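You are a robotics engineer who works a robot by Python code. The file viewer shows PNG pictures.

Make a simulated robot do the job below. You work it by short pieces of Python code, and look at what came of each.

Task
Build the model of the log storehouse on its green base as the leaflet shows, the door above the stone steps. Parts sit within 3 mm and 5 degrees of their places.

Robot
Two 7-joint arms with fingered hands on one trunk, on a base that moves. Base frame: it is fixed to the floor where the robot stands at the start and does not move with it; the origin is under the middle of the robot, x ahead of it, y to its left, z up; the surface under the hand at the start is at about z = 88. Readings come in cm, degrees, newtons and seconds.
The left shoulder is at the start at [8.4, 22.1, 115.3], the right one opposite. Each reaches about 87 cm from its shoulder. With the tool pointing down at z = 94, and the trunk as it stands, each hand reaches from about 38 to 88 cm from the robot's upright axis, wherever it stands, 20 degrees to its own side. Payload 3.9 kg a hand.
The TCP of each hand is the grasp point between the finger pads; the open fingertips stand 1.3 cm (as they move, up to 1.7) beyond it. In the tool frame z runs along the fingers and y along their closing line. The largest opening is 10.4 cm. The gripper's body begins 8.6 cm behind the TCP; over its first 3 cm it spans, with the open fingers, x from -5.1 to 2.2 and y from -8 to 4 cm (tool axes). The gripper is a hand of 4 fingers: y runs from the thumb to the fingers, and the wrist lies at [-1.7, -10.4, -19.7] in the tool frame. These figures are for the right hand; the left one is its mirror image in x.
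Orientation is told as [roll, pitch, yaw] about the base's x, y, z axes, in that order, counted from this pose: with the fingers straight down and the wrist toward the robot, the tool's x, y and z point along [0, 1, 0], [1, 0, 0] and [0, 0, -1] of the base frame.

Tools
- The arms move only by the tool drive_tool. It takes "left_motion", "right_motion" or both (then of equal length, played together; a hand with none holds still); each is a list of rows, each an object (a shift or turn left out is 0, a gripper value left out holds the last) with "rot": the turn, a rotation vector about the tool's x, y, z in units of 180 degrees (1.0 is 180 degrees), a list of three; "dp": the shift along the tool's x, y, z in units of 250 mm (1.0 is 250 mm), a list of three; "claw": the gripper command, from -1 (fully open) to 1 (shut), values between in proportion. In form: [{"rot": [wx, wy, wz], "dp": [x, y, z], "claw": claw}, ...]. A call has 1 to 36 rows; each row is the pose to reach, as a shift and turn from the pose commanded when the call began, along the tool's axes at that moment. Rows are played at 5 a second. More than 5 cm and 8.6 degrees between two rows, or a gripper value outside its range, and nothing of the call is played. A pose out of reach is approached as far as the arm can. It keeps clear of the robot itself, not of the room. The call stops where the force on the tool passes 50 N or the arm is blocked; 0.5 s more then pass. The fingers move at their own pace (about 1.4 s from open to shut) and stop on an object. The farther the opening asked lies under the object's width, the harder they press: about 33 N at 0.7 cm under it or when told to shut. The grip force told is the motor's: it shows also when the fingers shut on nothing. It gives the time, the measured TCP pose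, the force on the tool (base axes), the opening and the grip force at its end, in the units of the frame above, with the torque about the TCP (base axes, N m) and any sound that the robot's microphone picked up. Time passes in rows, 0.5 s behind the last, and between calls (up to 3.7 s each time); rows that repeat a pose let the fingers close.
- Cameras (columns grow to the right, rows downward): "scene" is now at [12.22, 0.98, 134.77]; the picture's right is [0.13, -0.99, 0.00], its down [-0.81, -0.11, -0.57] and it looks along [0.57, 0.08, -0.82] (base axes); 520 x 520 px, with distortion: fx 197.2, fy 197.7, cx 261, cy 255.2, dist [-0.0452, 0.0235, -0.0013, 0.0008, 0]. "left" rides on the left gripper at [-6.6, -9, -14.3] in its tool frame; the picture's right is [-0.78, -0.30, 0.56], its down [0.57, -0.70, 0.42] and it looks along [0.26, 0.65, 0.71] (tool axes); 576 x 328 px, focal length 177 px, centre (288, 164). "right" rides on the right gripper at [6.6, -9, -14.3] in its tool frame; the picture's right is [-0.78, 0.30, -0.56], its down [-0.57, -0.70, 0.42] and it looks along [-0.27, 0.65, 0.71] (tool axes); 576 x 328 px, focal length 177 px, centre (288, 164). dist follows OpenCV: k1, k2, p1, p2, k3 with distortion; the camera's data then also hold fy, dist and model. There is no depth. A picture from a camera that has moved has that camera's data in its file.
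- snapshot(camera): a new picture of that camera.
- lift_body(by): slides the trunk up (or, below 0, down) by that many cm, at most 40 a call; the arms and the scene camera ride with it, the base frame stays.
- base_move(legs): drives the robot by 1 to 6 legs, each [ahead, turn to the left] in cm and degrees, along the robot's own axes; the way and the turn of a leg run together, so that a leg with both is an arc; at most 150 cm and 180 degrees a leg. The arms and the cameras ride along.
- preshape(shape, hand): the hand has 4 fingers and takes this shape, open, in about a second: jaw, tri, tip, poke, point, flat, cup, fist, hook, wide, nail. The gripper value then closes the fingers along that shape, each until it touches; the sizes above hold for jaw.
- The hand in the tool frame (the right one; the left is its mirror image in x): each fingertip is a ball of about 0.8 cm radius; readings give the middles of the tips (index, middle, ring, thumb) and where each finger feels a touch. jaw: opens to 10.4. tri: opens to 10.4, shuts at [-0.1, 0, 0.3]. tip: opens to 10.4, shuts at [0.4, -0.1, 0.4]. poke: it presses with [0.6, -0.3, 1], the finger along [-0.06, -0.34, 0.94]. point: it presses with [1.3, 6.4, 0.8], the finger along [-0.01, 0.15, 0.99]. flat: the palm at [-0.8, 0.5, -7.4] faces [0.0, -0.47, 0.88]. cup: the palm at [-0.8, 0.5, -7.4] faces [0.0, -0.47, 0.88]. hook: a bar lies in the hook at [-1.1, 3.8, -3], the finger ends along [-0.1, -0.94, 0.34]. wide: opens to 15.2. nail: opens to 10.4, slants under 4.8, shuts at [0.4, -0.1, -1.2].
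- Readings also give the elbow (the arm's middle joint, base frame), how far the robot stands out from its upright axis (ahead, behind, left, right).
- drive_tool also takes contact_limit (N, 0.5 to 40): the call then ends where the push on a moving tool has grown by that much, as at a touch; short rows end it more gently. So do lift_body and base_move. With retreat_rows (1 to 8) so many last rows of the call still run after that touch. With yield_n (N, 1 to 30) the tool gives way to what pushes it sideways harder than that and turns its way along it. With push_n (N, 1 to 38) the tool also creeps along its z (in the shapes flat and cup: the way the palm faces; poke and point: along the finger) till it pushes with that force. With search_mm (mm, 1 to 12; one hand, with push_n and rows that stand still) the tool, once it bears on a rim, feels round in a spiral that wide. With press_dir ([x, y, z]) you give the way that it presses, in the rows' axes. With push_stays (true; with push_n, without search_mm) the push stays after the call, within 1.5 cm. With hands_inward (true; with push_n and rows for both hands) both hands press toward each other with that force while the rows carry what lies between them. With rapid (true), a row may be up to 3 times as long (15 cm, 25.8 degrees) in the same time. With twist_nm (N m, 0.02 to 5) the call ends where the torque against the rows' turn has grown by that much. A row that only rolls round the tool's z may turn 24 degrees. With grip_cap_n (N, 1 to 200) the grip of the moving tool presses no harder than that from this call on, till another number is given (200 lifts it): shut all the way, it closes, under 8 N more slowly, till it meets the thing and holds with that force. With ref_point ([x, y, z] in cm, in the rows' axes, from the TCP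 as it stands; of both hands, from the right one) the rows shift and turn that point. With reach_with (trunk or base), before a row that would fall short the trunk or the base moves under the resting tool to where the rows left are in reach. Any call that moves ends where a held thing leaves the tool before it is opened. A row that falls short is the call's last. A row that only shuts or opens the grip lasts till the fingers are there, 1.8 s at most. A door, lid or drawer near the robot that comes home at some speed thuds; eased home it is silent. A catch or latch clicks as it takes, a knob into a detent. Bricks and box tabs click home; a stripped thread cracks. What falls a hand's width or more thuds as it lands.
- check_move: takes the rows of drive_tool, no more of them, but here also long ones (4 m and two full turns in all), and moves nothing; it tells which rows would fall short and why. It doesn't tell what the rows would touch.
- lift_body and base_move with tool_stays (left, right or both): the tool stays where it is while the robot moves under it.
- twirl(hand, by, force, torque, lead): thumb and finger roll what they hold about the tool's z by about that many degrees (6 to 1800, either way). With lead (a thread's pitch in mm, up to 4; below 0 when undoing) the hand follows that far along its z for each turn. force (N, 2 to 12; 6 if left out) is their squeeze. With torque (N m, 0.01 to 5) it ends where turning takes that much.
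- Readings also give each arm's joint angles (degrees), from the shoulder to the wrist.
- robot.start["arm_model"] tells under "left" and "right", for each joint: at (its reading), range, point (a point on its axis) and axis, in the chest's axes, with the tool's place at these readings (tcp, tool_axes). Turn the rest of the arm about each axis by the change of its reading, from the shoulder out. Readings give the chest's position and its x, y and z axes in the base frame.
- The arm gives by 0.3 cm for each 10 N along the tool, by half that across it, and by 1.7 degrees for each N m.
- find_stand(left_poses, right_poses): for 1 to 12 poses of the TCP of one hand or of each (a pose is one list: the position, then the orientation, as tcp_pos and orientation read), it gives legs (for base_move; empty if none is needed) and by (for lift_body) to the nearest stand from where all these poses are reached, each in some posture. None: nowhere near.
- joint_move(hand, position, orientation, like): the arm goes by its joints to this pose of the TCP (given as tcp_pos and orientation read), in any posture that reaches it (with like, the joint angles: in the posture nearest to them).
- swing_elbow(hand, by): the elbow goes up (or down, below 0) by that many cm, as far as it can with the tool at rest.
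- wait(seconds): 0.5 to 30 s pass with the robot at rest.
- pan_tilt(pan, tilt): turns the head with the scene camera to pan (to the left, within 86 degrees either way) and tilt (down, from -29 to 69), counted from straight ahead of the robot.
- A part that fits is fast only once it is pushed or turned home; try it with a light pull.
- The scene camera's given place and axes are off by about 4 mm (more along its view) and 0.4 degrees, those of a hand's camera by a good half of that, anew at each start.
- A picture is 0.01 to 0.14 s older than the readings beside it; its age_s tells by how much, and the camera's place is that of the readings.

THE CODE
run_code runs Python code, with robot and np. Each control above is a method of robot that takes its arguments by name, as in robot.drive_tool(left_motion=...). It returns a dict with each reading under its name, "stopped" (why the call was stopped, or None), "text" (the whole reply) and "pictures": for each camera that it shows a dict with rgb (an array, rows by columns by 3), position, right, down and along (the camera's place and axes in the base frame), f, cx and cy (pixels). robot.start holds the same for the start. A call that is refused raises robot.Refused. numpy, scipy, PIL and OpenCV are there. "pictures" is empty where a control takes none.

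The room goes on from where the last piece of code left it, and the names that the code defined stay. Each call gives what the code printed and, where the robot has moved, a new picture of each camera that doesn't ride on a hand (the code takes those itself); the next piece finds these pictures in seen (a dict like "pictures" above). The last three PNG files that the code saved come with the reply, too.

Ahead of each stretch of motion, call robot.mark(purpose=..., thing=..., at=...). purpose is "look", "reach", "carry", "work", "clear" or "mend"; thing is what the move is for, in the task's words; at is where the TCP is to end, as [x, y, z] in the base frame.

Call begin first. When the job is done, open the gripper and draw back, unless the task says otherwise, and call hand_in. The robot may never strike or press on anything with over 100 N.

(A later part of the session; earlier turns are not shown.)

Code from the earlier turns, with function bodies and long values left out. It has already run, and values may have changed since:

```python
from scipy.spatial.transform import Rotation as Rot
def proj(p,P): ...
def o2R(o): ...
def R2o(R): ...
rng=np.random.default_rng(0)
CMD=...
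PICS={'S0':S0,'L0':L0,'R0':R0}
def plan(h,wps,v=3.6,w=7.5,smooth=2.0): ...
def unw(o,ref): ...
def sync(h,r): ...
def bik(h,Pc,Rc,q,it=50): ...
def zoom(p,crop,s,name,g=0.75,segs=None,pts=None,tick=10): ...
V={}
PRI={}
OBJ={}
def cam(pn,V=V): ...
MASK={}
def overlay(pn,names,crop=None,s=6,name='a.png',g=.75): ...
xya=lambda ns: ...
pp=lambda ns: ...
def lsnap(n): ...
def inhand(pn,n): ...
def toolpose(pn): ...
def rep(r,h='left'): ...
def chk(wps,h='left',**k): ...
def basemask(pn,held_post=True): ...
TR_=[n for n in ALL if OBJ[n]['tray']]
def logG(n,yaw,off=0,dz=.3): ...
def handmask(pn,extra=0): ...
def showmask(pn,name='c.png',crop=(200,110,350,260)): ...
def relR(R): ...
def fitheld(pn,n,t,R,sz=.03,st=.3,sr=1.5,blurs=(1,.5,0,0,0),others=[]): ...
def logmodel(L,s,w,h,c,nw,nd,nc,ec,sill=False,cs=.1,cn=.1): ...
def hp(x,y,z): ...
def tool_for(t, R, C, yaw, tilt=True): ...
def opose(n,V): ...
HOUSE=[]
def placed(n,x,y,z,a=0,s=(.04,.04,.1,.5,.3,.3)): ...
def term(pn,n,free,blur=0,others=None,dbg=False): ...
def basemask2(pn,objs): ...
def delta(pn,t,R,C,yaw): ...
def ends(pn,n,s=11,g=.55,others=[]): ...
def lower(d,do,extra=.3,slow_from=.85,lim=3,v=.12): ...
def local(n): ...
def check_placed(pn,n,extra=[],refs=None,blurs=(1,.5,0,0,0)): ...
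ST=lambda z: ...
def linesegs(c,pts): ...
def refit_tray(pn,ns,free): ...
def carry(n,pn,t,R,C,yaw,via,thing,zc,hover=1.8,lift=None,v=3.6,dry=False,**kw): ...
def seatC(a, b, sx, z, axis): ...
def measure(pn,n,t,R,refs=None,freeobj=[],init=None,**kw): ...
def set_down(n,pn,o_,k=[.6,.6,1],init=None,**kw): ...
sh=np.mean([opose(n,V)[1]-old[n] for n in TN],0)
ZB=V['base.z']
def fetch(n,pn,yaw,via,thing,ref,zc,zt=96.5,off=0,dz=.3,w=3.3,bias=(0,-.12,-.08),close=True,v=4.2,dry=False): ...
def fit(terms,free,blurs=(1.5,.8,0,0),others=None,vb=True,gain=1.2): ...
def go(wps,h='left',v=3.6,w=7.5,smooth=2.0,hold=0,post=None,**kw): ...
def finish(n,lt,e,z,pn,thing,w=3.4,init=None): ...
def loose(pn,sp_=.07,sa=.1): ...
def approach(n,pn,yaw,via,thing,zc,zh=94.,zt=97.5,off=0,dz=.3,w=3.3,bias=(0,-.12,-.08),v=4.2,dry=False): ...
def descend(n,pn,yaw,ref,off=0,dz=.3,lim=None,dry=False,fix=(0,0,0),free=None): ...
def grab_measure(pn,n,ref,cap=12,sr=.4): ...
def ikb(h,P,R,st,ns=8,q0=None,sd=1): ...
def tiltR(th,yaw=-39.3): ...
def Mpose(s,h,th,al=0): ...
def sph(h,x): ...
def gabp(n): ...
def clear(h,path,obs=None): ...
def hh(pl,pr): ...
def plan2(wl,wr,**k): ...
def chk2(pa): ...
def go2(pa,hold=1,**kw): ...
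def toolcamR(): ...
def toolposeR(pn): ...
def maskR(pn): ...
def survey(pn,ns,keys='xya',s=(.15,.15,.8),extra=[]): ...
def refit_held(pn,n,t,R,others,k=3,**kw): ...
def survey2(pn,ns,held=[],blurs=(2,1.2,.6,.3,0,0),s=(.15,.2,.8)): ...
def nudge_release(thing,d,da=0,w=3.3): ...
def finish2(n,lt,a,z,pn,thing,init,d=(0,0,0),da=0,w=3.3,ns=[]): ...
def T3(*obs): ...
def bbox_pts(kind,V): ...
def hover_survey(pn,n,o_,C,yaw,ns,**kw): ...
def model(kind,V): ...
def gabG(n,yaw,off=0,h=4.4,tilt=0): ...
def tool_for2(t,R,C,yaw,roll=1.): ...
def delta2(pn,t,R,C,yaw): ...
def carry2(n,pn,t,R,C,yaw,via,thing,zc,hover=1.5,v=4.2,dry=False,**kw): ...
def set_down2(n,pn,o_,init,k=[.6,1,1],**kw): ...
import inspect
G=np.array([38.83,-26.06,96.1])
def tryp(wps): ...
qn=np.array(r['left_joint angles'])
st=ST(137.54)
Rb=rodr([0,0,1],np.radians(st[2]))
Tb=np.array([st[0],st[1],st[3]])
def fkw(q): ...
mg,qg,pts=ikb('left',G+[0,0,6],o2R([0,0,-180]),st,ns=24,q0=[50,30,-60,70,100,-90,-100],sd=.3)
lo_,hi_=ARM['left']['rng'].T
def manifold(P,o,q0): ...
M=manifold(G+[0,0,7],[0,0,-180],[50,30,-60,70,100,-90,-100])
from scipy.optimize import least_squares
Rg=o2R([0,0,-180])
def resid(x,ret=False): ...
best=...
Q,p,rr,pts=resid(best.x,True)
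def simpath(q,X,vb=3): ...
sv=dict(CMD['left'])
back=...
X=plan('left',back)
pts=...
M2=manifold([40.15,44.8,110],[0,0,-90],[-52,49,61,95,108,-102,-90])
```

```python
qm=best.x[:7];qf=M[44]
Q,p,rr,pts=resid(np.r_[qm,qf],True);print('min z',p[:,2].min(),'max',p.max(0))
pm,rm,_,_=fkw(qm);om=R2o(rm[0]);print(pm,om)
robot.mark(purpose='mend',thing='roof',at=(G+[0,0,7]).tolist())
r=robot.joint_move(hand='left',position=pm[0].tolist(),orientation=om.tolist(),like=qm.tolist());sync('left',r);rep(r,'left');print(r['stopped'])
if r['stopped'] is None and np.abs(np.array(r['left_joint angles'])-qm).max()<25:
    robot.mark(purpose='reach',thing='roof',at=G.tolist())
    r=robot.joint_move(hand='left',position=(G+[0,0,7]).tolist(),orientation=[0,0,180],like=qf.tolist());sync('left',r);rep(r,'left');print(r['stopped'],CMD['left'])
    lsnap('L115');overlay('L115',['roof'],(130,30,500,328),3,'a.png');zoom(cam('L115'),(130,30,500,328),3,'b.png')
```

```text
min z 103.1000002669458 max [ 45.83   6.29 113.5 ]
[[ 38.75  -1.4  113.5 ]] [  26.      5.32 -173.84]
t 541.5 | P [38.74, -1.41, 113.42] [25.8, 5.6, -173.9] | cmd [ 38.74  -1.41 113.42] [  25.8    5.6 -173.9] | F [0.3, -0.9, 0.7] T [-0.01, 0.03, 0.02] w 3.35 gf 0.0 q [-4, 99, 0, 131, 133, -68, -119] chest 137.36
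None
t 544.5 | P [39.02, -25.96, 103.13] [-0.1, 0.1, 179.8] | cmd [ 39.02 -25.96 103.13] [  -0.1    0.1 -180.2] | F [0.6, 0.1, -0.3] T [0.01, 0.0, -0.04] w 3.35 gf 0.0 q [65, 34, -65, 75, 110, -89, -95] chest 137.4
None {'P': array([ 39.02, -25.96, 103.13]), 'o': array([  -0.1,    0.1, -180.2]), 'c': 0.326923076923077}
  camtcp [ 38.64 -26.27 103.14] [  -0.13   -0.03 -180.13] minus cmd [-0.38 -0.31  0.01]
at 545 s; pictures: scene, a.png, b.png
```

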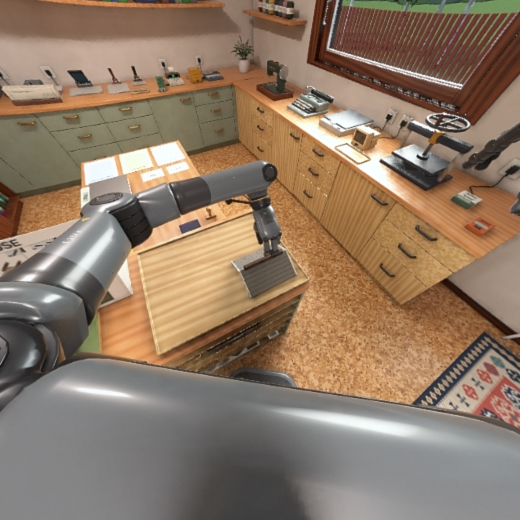

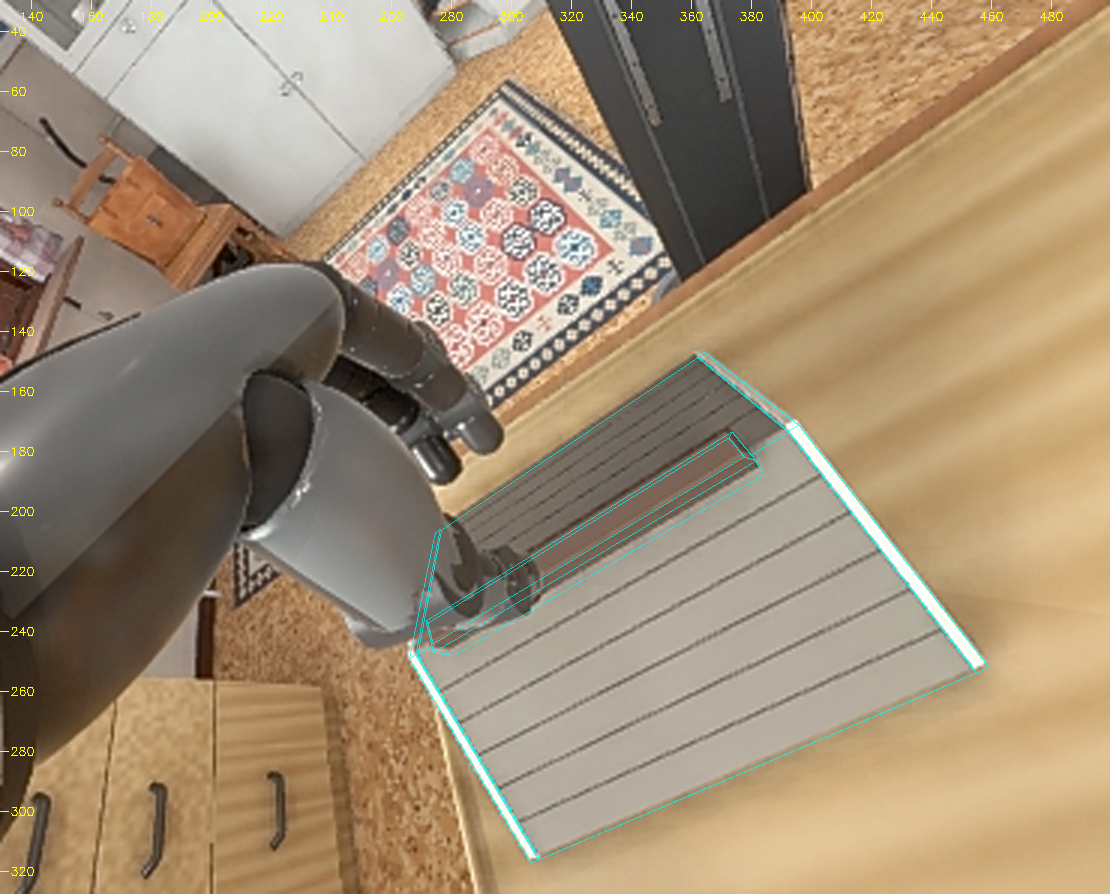

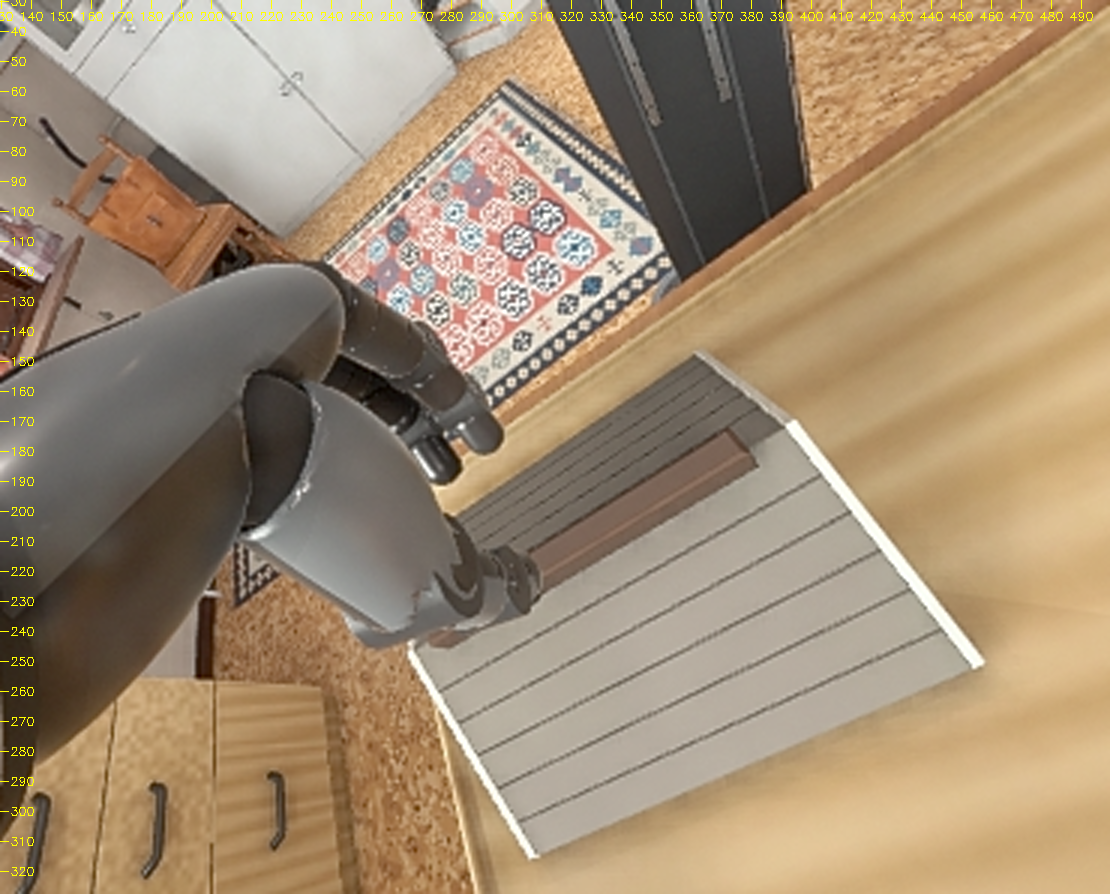

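```python
CMD['left'].update(P=G+[0,0,7],o=np.array([0,0,-180.]))
print(OBJ['roof']);print({k:round(V[k],2) for k in V if k.startswith('roof') or k.startswith('r.') or k.startswith('R')})
for nm in dir():
    pass
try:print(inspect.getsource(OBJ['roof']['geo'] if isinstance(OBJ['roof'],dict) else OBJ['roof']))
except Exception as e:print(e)
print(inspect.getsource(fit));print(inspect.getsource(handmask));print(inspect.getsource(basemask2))
zoom(cam('L115'),(330,135,430,215),11,'a.png');overlay('L115',['roof'],(330,135,430,215),11,'b.png')
```

```text
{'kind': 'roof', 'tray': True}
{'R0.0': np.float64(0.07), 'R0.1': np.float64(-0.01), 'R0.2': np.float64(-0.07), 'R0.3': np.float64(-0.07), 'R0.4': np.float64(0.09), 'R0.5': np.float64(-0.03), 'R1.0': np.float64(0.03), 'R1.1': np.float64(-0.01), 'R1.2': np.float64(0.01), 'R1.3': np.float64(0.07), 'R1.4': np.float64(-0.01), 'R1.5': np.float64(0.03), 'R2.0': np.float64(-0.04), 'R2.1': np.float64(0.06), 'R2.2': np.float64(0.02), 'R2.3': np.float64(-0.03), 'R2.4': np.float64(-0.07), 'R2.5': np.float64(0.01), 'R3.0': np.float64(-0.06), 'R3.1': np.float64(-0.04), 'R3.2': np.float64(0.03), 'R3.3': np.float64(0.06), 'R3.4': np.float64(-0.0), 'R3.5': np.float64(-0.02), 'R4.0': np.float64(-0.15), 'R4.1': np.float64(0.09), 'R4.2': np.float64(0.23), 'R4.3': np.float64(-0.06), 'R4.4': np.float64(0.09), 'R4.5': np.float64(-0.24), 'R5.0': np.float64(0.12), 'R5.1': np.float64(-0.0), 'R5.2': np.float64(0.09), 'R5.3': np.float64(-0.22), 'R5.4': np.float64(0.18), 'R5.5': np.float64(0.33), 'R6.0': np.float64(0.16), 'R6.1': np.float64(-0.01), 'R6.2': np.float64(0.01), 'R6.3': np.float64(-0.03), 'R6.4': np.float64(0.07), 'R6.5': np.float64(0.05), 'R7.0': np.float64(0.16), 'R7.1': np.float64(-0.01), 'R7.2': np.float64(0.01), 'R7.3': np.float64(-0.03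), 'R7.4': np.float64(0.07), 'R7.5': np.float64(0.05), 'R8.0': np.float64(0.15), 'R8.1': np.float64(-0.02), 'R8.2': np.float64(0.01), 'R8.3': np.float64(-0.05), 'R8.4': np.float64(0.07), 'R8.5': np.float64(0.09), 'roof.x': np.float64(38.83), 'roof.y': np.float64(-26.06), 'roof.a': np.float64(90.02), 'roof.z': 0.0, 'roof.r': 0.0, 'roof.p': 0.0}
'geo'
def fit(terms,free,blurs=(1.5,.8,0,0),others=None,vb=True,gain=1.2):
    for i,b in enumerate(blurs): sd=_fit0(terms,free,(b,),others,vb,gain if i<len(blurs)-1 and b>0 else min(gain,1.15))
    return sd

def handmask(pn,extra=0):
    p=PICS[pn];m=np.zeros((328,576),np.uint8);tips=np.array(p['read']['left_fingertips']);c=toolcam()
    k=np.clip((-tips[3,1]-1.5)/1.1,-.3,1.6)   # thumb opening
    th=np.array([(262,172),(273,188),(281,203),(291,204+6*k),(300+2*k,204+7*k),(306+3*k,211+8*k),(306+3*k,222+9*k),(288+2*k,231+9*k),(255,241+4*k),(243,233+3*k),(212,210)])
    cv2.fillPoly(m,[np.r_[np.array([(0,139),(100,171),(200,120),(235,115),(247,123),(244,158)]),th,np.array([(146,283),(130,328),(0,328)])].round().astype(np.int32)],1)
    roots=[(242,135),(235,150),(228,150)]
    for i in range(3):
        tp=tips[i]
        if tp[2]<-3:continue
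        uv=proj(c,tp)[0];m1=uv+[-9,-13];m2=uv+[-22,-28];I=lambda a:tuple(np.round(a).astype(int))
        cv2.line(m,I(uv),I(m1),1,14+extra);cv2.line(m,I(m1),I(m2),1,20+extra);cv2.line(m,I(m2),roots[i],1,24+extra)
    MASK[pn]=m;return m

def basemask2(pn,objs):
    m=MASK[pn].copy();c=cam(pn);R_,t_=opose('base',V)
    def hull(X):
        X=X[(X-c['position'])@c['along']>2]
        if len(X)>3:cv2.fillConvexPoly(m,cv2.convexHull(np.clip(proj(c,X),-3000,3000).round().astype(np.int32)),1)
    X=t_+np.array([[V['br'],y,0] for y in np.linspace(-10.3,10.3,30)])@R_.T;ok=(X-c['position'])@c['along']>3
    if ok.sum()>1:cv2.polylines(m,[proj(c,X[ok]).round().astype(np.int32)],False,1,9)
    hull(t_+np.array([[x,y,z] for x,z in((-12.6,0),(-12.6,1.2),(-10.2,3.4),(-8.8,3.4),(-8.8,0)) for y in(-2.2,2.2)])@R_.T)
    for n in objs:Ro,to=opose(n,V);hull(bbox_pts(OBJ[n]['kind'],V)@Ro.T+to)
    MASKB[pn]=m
at 545 s; pictures: a.png, b.png
```

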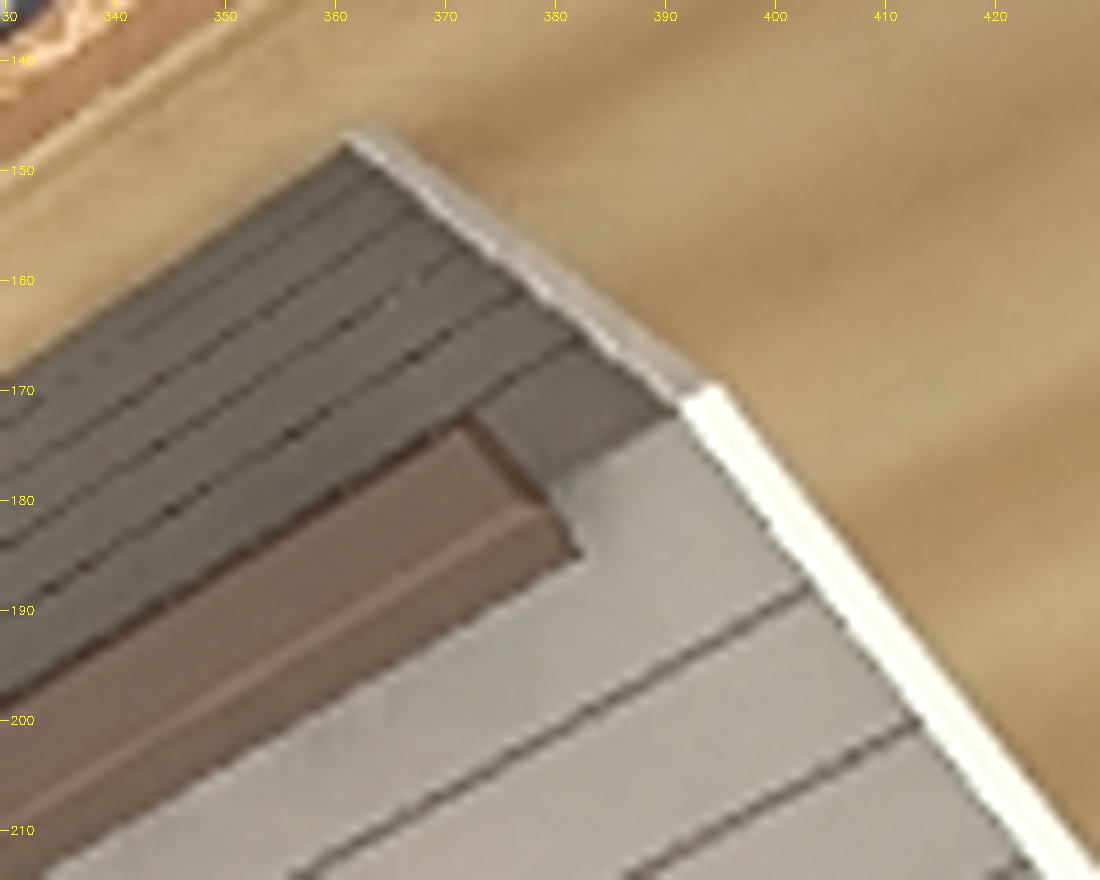

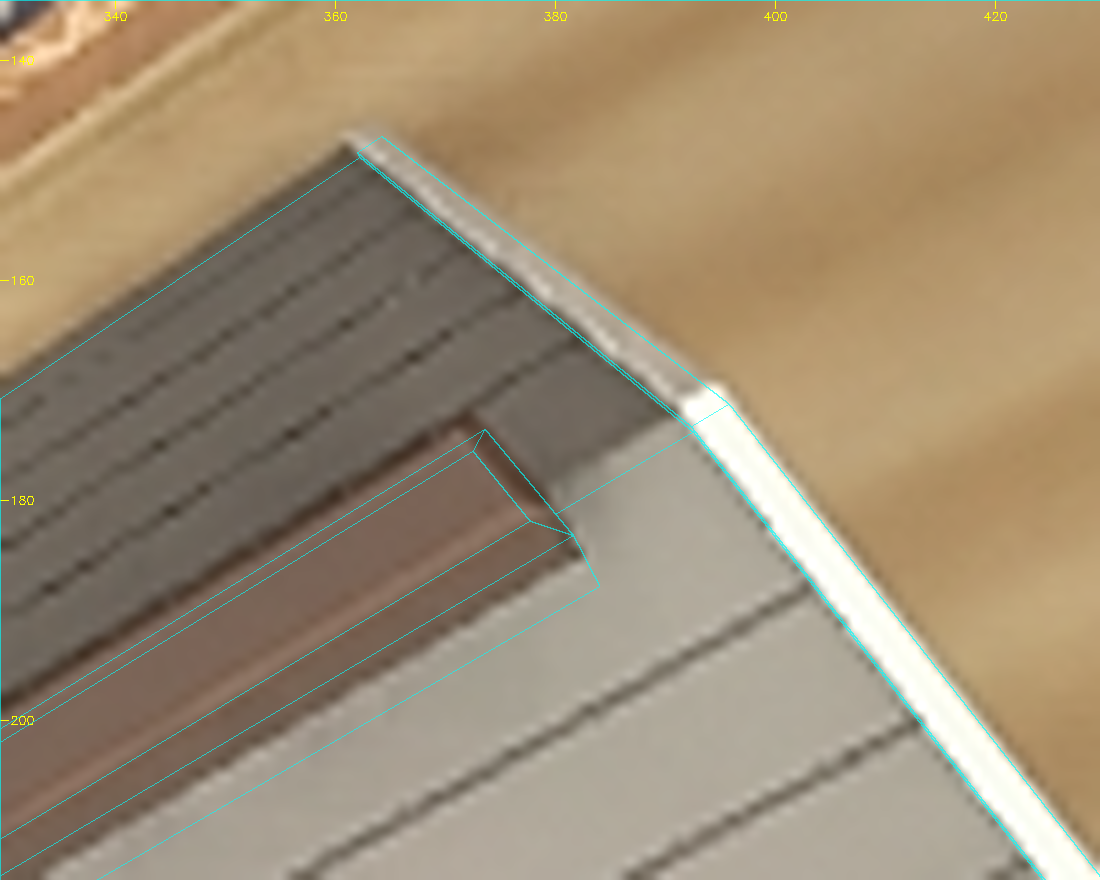

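```python
Ro,to=opose('roof',V);Xb=bbox_pts('roof',V)@Ro.T+to
good=[]
for pn in PICS:
    if pn[0] not in 'LR':continue
    try:c=cam(pn)
    except Exception as e:continue
    d=(Xb-c['position'])@c['along']
    if d.min()<3:continue
    uv=proj(c,Xb);ins=(uv[:,0]>0)&(uv[:,0]<576)&(uv[:,1]>0)&(uv[:,1]<328)
    m=MASK.get(pn)
    vis=ins.copy()
    if m is not None:vis[ins]=m[uv[ins,1].astype(int),uv[ins,0].astype(int)]==0
    if vis.mean()>.6:good.append(pn);print(pn,round(vis.mean(),2),'dist',round(np.linalg.norm(c['position']-to)),c['position'].round(0),m is not None,uv.mean(0).round(0))
```

```text
R1 0.93 dist 41 [ 36. -26. 129.] True [156. 251.]
R2 1.0 dist 59 [ 19. -38. 142.] True [114. 168.]
R3 0.89 dist 65 [  7. -41. 142.] True [ 66. 125.]
L23 1.0 dist 88 [ 33.  59. 111.] True [241.  41.]
L24 1.0 dist 88 [ 33.  59. 109.] True [236.  38.]
L25 1.0 dist 88 [ 33.  59. 109.] True [236.  38.]
L30 1.0 dist 78 [ 34.  48. 111.] True [240.  52.]
L31 1.0 dist 77 [ 34.  48. 109.] True [234.  51.]
L32 1.0 dist 77 [ 34.  48. 109.] True [234.  50.]
L43 1.0 dist 89 [ 34.  59. 113.] True [243.  48.]
L44 1.0 dist 89 [ 34.  60. 112.] True [238.  47.]
L45 1.0 dist 89 [ 34.  59. 112.] True [237.  46.]
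L46 1.0 dist 89 [ 34.  59. 111.] True [237.  46.]
L48 1.0 dist 78 [ 34.  48. 113.] True [249.  52.]
L49 1.0 dist 78 [ 34.  48. 112.] True [242.  52.]
L50 1.0 dist 78 [ 34.  48. 112.] True [242.  52.]
L53 0.86 dist 30 [ 43. -13. 115.] True [471. 144.]
L54 0.86 dist 30 [ 43. -13. 115.] True [471. 143.]
L58 0.91 dist 55 [ 51.  16. 121.] True [396. 278.]
L60 0.91 dist 54 [ 51.  16. 121.] True [397. 278.]
L61 0.86 dist 45 [ 47.   8. 117.] True [391. 288.]
L62 0.84 dist 45 [ 47.   8. 118.] True [392. 289.]
L63 0.86 dist 45 [ 47.   8. 117.] True [391. 288.]
L72 0.61 dist 27 [ 25. -12. 108.] True [476.  36.]
L74 1.0 dist 90 [ 29.  59. 115.] True [244.  56.]
L75 1.0 dist 89 [ 29.  59. 114.] True [242.  50.]
L76 1.0 dist 89 [ 29.  59. 114.] True [242.  50.]
L79 1.0 dist 79 [ 34.  48. 115.] True [245.  65.]
L80 1.0 dist 79 [ 34.  49. 114.] True [242.  63.]
L81 1.0 dist 79 [ 34.  49. 114.] True [241.  64.]
L93 1.0 dist 54 [ 43.  25. 107.] True [271.  35.]
L94 0.95 dist 54 [ 43.  25. 105.] True [264.  24.]
L95 1.0 dist 90 [ 33.  59. 118.] True [248.  60.]
L96 1.0 dist 90 [ 34.  59. 116.] True [243.  60.]
L97 1.0 dist 90 [ 34.  59. 116.] True [243.  60.]
L100 1.0 dist 80 [ 33.  48. 118.] True [256.  66.]
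L101 1.0 dist 79 [ 33.  48. 116.] True [255.  61.]
L102 1.0 dist 79 [ 33.  48. 116.] True [254.  61.]
L103 0.64 dist 33 [ 34.  -1. 110.] True [298. 144.]
L104 0.64 dist 31 [ 34.  -1. 107.] True [285. 129.]
L113 0.68 dist 79 [ 55.  42. 127.] True [163. 304.]
L114 0.77 dist 49 [ 52.   7. 122.] True [233. 268.]
L115 0.86 dist 31 [ 48. -20. 117.] True [339. 224.]
at 545 s; pictures: none, as the robot has not moved
```

```python
ps=['R1','R2','L53','L61','L103','L114','L115']
keepV=dict(V)
for pn in ps:
    if pn[0]=='L':handmask(pn)
    loose(pn,.12,.12)
sh=['rL','rW','rH','rk','rt','rtw','rtu','rtt','rbL','rbw','rbH','rbc']
print({k:PRI.get(k) for k in sh+xya(['roof'])})
for k in 'xy':PRI['roof.'+k]=(V['roof.'+k],.3)
fit([(pn,'roof') for pn in ps],pp(ps)+xya(['roof']),blurs=(1.5,1,.5),vb=False,gain=1.3)
sd=fit([(pn,'roof') for pn in ps],pp(ps)+xya(['roof'])+sh,blurs=(.6,.3,0,0),vb=False,gain=1.3)
print({k:round(float(V[k]),2) for k in sh+xya(['roof'])})
for pn in ps:print(pn,np.array([V[k] for k in pp([pn])]))
overlay('L115',['roof'],(260,135,470,325),5,'a.png');overlay('L53',['roof'],(380,60,576,230),5,'b.png');overlay('L103',['roof'],(230,80,380,210),7,'c.png')
```

```text
Traceback (most recent call last):
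  File "code200", line 5, in <module>
    loose(pn,.12,.12)
    ~~~~~^^^^^^^^^^^^
  File "code88", line 8, in loose
    regpic(pn);p=PICS[pn];Pa,Ra=camtcp(pn);e=Pa-p['read']['left_tcp_pos']-np.c_[Ra,np.eye(3)]@XB;m=cam_R(p)@(-e/2)
                                                ~~~~~~~~~^^^^^^^^^^^^^^^^
KeyError: 'left_tcp_pos'
at 545 s; pictures: none, as the robot has not moved
```

```python
for pn in ps:
    if pn[0]=='L':handmask(pn);loose(pn,.12,.12)
sh=['rL','rW','rH','rk','rt','rtw','rtu','rtt','rbL','rbw','rbH','rbc']
print({k:PRI.get(k) for k in sh+xya(['roof'])})
for k in 'xy':PRI['roof.'+k]=(V['roof.'+k],.3)
fit([(pn,'roof') for pn in ps],pp(ps)+xya(['roof']),blurs=(1.5,1,.5),vb=False,gain=1.3)
sd=fit([(pn,'roof') for pn in ps],pp(ps)+xya(['roof'])+sh,blurs=(.6,.3,0,0),vb=False,gain=1.3)
print({k:round(float(V[k]),2) for k in sh+xya(['roof'])})
for pn in ps:print(pn,np.array([V[k] for k in pp([pn])]))
overlay('L115',['roof'],(260,135,470,325),5,'a.png');overlay('L53',['roof'],(380,60,576,230),5,'b.png');overlay('L103',['roof'],(230,80,380,210),7,'c.png')
```

```text
{'rL': (20.0, 0.5), 'rW': (8.8, 0.3), 'rH': (6.7, 0.3), 'rk': (0.65, 0.05), 'rt': (0.9, 0.2), 'rtw': (0.4, 0.1), 'rtu': (0.08, 0.05), 'rtt': (1.0, 0.2), 'rbL': (16.0, 0.5), 'rbw': (1.4, 0.2), 'rbH': (7.95, 0.3), 'rbc': (0.2, 0.08), 'roof.x': (38.83, 0.3), 'roof.y': (-26.1, 0.5), 'roof.a': (90, 2)}
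{'rL': 20.17, 'rW': 8.78, 'rH': 6.66, 'rk': 0.65, 'rt': 1.07, 'rtw': 0.43, 'rtu': 0.16, 'rtt': 1.08, 'rbL': 15.96, 'rbw': 1.42, 'rbH': 8.08, 'rbc': 0.24, 'roof.x': 38.78, 'roof.y': -25.99, 'roof.a': 89.99}
R1 [ 0.03  0.03  0.08 -0.02  0.06 -0.04]
R2 [-0.05  0.05  0.05 -0.13  0.   -0.09]
L53 [ 0.04  0.18 -0.12  0.01  0.06  0.  ]
L61 [-0.12 -0.05  0.2  -0.09  0.04 -0.01]
L103 [-0.02  0.03 -0.04 -0.07  0.09 -0.03]
L114 [ 0.05  0.03  0.12  0.04  0.09 -0.14]
L115 [ 0.14  0.08 -0.01 -0.07  0.05  0.04]
at 545 s; pictures: a.png, b.png, c.png
```

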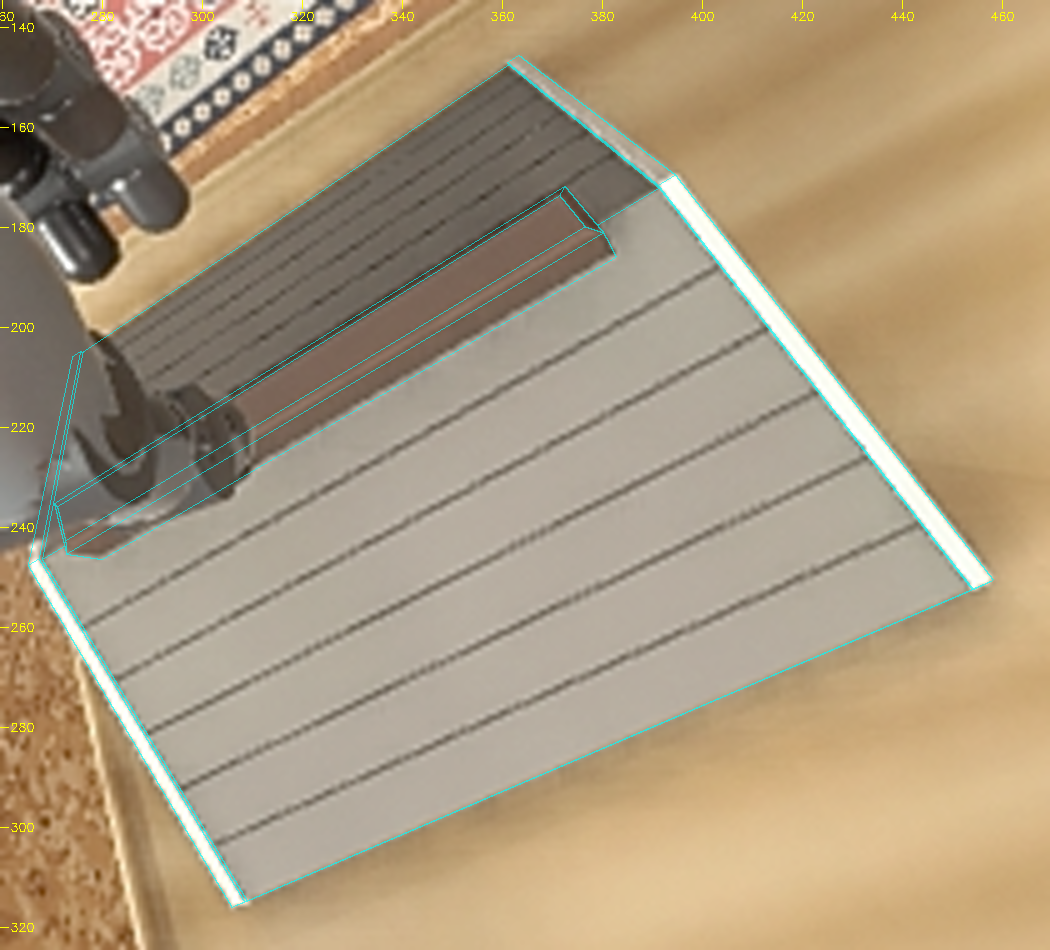

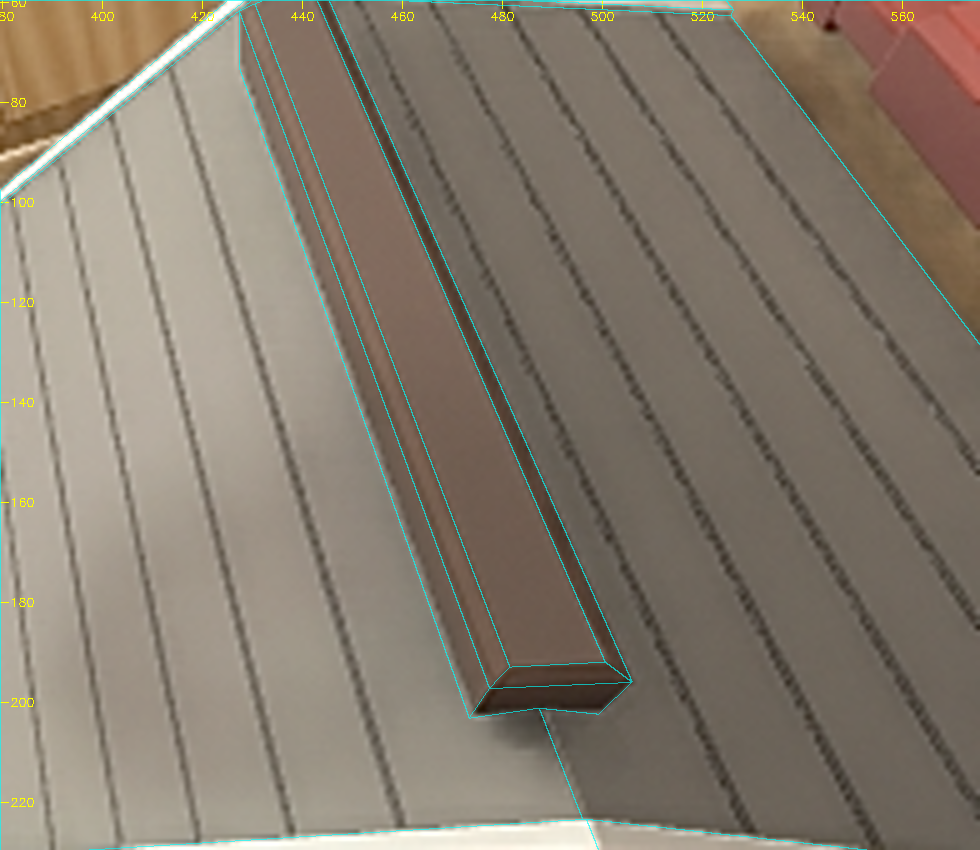

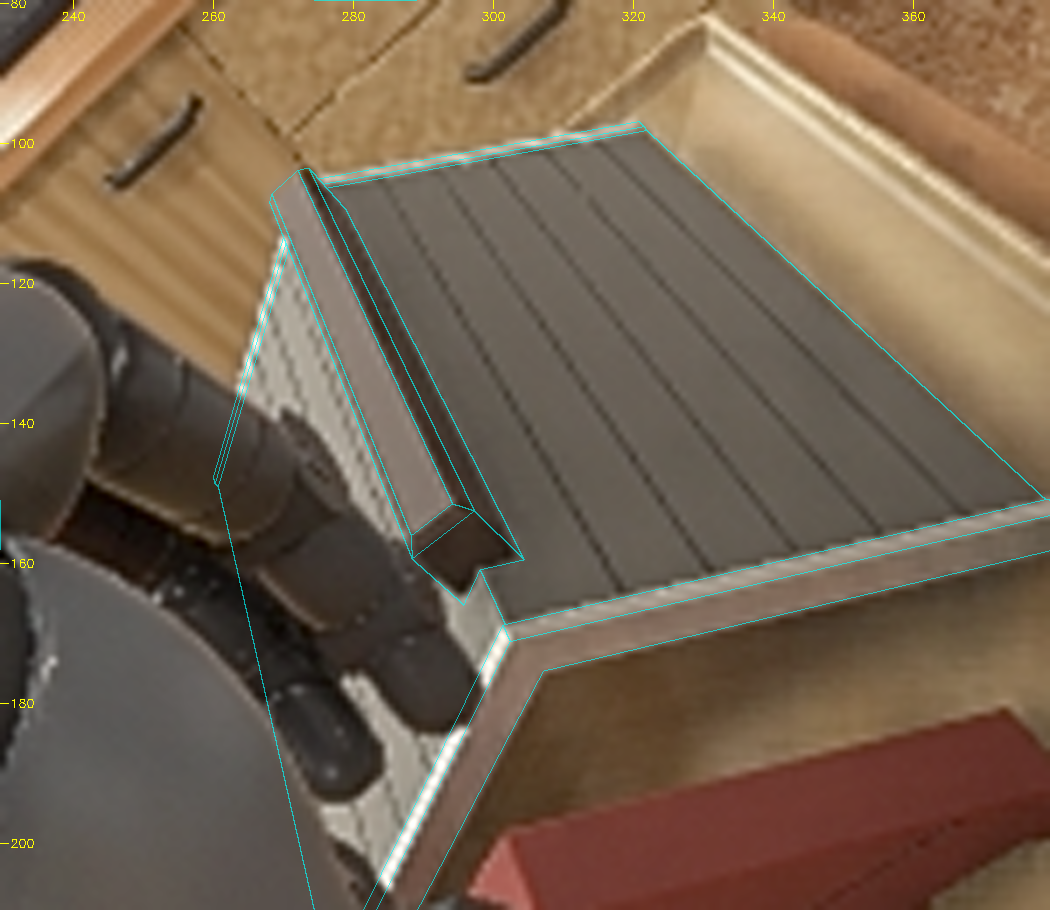

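```python
Pt,Rt=toolpose('L115');Ro,to=opose('roof',V);Gt=to+[0,0,7.4]
d=Gt-Pt;do=np.array([0,0,V['roof.a']-90-180])-unw(R2o(Rt),[0,0,-180]);print(Pt,R2o(Rt),Gt,d,do)
Gc=CMD['left']['P']+d;oc=CMD['left']['o']+do;print(Gc,oc)
for name,back in dict(
 a=[dict(P=Gc,o=oc),dict(P=Gc+[0,0,5]),dict(P=[44,-5,110],o=[0,0,-150]),dict(P=[43,22,117.5],o=[0,0,-115]),dict(P=[40.15,44.8,117.5],o=[0,0,-90]),dict(P=[40.15,44.8,109.5])],
 b=[dict(P=Gc,o=oc),dict(P=Gc+[0,0,5]),dict(P=[48,-5,106],o=[0,0,-130]),dict(P=[46,15,115],o=[0,0,-90]),dict(P=[41,26,117],o=[0,0,-90]),dict(P=[40.15,44.8,117],o=[0,0,-90]),dict(P=[40.15,44.8,109.5])],
 c=[dict(P=Gc,o=oc),dict(P=Gc+[0,0,5]),dict(P=[42,-5,111],o=[0,0,-150]),dict(P=[40.15,22,117],o=[0,0,-120]),dict(P=[40.15,44.8,117],o=[0,0,-90]),dict(P=[40.15,44.8,109.5])]).items():
    print(name,len(plan('left',back)),chk(back))
```

```text
[ 38.77 -26.2  103.02] [ -0.12   0.07 179.86] [ 38.78 -25.99  96.05] [ 0.01  0.21 -6.97] [ 0.12 -0.07  0.13]
[ 38.84 -25.85  96.13] [   0.12   -0.07 -179.87]
a 29 OK
b 29 OK
c 28 OK
at 547 s; pictures: scene
```

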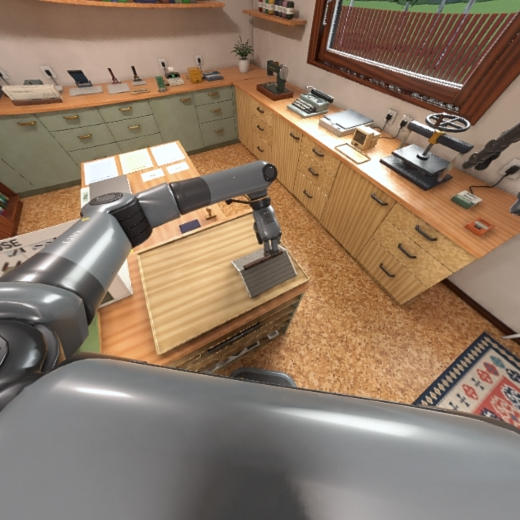

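```python
robot.mark(purpose='reach',thing='roof',at=Gc.tolist())
r=go([dict(P=Gc+[0,0,2],o=oc,v=2.2),dict(P=Gc,v=1)],smooth=1.5,hold=1);lsnap('L116');handmask('L116');loose('L116',.15,.12)
fit([('L116','roof')],pp(['L116']),blurs=(1.5,1,.5,0,0),vb=False,gain=1.3)
t,R,Pt,Rt=inhand('L116','roof');print(t,relR(R),Pt,R2o(Rt),r['left_fingertips'])
overlay('L116',['roof'],(230,100,530,328),4,'a.png')
```

```text
t 549.3 | P [38.77, -25.7, 95.99] [0.0, 0.1, 179.9] | cmd [ 38.84 -25.85  96.13] [   0.1   -0.1 -179.9] | F [0.4, 0.9, -0.7] T [0.01, 0.02, 0.01] w 3.35 gf 0.1 q [61, 29, -68, 67, 107, -85, -102] chest 137.43
  camtcp [ 38.68 -25.8   96.06] [  -0.18    0.01 -180.07] minus cmd [-0.16  0.05 -0.08]
[ 0.08 -0.1   7.34] [-0.16 -0.14 -0.08] [ 38.67 -25.93  95.99] [ -0.14   0.08 179.83] [[-0.9, 2.62, 0.47], [1.1, 2.52, 0.46], [2.97, -0.67, -5.45], [0.0, -2.73, 0.23]]
at 550 s; pictures: scene, a.png
```

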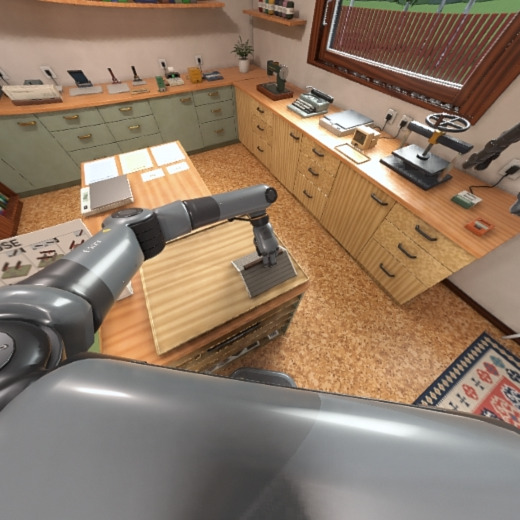

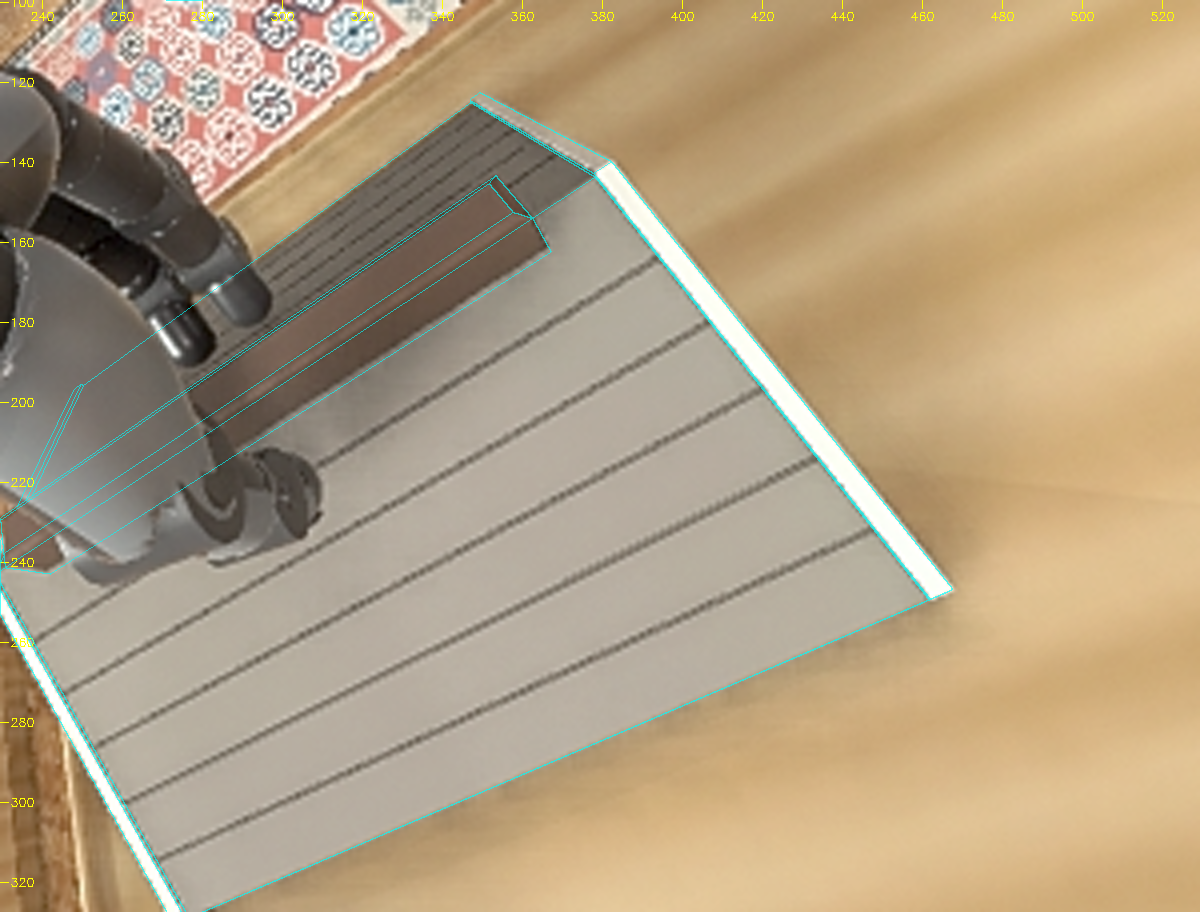

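```python
r=go([dict(c=1,n=1)],smooth=0,grip_cap_n=16);print(r['left_fingertips'])
lsnap('L117');handmask('L117');loose('L117',.12,.12)
t,R=fitheld('L117','roof',t,R,sz=.1,st=.7,sr=1,blurs=(1.5,1,.5,0,0))
overlay('L117',['roof'],(200,100,500,328),4,'a.png')
```

```text
t 553.5 | P [38.77, -25.71, 96.0] [-0.1, 0.1, 179.9] | cmd [ 38.84 -25.85  96.13] [   0.1   -0.1 -179.9] | F [-0.14, 0.31, 0.09] T [0.01, 0.03, 0.01] w 0.64 gf 16.2 q [61, 29, -68, 67, 107, -85, -102] chest 137.42
    left_touch [[-0.71, 0.49, 0.44], [1.07, 0.54, 0.36], None, [0.01, -0.89, 0.3]]
[[-0.83, 0.97, 0.36], [1.09, 1.08, 0.42], [2.99, -0.7, -5.94], [0.15, -1.34, 0.34]]
  camtcp [ 38.69 -25.8   96.05] [  -0.21   -0.03 -180.05] minus cmd [-0.15  0.05 -0.08]
L117 in hand [ 0.11 -0.24  7.33] yaw/tilt/roll [ 1.08 -0.16  0.16] tool [ 38.69 -25.8   96.05] [ -0.21  -0.03 179.95]
at 554 s; pictures: scene, a.png
```

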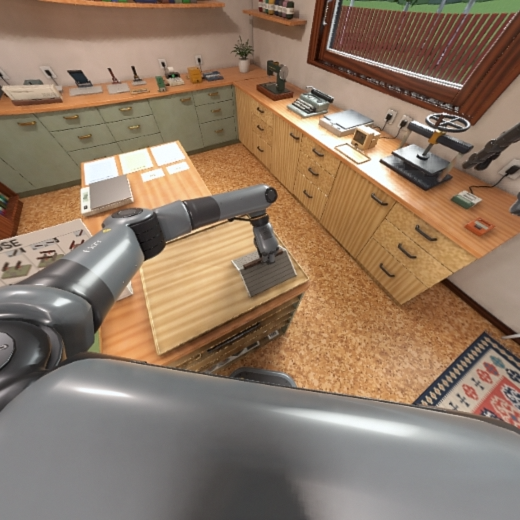

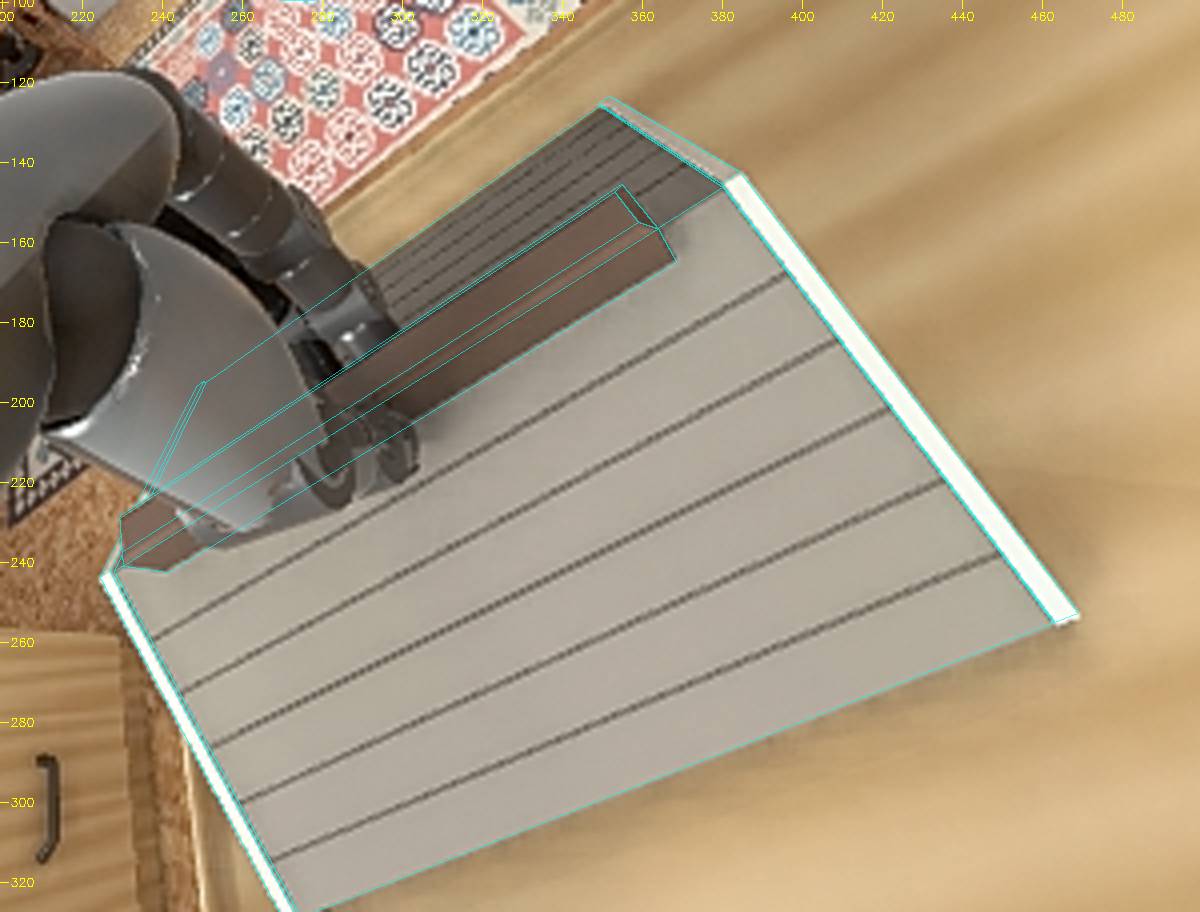

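```python
if 'roof' in TR_:TR_.remove('roof')
C=hp(0,-0.1,ZB+11.62);P1=CMD['left']['P'].copy()
via=[dict(P=P1+[0,0,4],v=1.6),dict(P=[42.5,-6,110],o=[0,0,-150]),dict(P=[42,20,117.5],o=[0,0,-108])]
P_,o_t=tool_for2(t,R,C,-90);print(P_,o_t)
wps=via+[dict(P=[P_[0],P_[1],117.3],o=o_t),dict(P=P_+[0,0,2.0],v=1.8)]
X=plan('left',wps,3.6);print(len(X));
pk=np.array([hp(x,y,ZB+11.05+z) for x in(-7.9,-6.1,6.1,7.9) for y,z in((-7.5,1.4),(-3.75,3.8),(0,6.2),(3.75,3.8),(7.5,1.4))])
for x in X:
    Rw=o2R(x[3:6])@R;ow=x[:3]+o2R(x[3:6])@t;L=(pk-ow)@Rw
    m=(np.abs(L[:,0])<11.5)&(np.abs(L[:,1])<10)
    und=np.maximum(5.6-.65*np.abs(L[:,1]),0)
    if m.any():print(x[:6].round(1),'gap',(und-L[:,2])[m].min().round(1))
s=chk(wps+[dict(P=P_)]);print(s)
if s=='OK':
    robot.mark(purpose='carry',thing='roof',at=P_.tolist())
    pass
```

```text
[ 40.06  44.48 109.5 ] [ -0.16  -0.16 -89.02]
29
[  41.6   24.6  117.5   -0.    -0.  -104.4] gap 7.1
[  41.4   28.1  117.4   -0.1   -0.1 -101.7] gap 7.1
[ 41.1  31.6 117.4  -0.1  -0.1 -99. ] gap 4.7
[ 40.8  35.1 117.4  -0.1  -0.1 -96.3] gap 2.3
[ 40.5  38.6 117.3  -0.1  -0.1 -93.6] gap 3.5
[ 40.3  42.  117.3  -0.1  -0.1 -91. ] gap 5.8
[ 40.1  44.  116.5  -0.2  -0.2 -89.4] gap 6.5
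[ 40.1  44.5 115.   -0.2  -0.2 -89. ] gap 5.3
[ 40.1  44.5 113.3  -0.2  -0.2 -89. ] gap 3.6
[ 40.1  44.5 112.   -0.2  -0.2 -89. ] gap 2.3
[ 40.1  44.5 111.5  -0.2  -0.2 -89. ] gap 1.8
OK
at 556 s; pictures: scene
```

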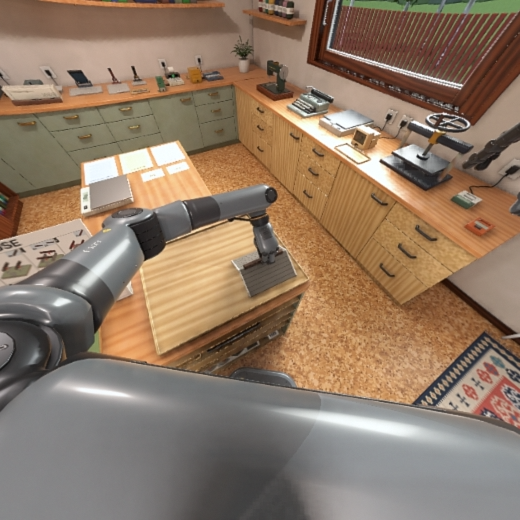

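```python
wps=via+[dict(P=[P_[0],P_[1],117.3],o=o_t),dict(P=P_+[0,0,3.0],v=1.8)]
s=chk(wps+[dict(P=P_)]);print(s)
if s=='OK':
    robot.mark(purpose='carry',thing='roof',at=P_.tolist())
    r=go(wps,hold=2);print(r['left_elbow'],r['left_fingertips'])
    lsnap('L118');t1,R1=measure('L118','roof',t,R,sz=.1,st=.7,sr=1.5);d,do=delta2('L118',t1,R1,C,-90);local('roof')
    overlay('L118',['base']+HOUSE+['roof'],(190,80,576,328),3,'a.png');zoom(cam('L118'),(190,80,576,328),3,'b.png')
```

```text
OK
t 564.4 | P [40.07, 44.4, 112.29] [-0.2, -0.4, -89.1] | cmd [ 40.06  44.48 112.5 ] [ -0.2  -0.2 -89. ] | F [-0.15, 0.33, -1.39] T [-0.01, 0.02, -0.02] w 0.59 gf 15.4 q [58, 138, -110, 89, 165, -75, -123] chest 137.45
    left_touch [[-0.8, 0.6, 0.42], [1.09, 0.54, 0.42], None, [-0.03, -0.79, 0.35]]
[17.65, 39.3, 151.62] [[-0.74, 1.12, 0.5], [1.09, 1.08, 0.42], [3.01, -0.46, -6.39], [-0.05, -1.4, 0.37]]
  camtcp [ 40.14  44.28 112.4 ] [ -0.32  -0.27 -89.02] minus cmd [ 0.08 -0.2  -0.09]
camcorr [-0.01  0.03  0.09 -0.04 -0.05  0.06]
L118 in hand [ 0.1  -0.48  7.38] yaw/tilt/roll [-0.53 -0.26  1.65] tool [ 40.21  44.24 112.35] [ -0.24  -0.25 -89.02]
delta [-0.13  0.2  -2.79] dori [-0.   -1.4  -1.62]
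roof on base [ 0.12 -0.12 14.42] rpy [  -1.4     0.02 -178.38]
at 565 s; pictures: scene, a.png, b.png
```

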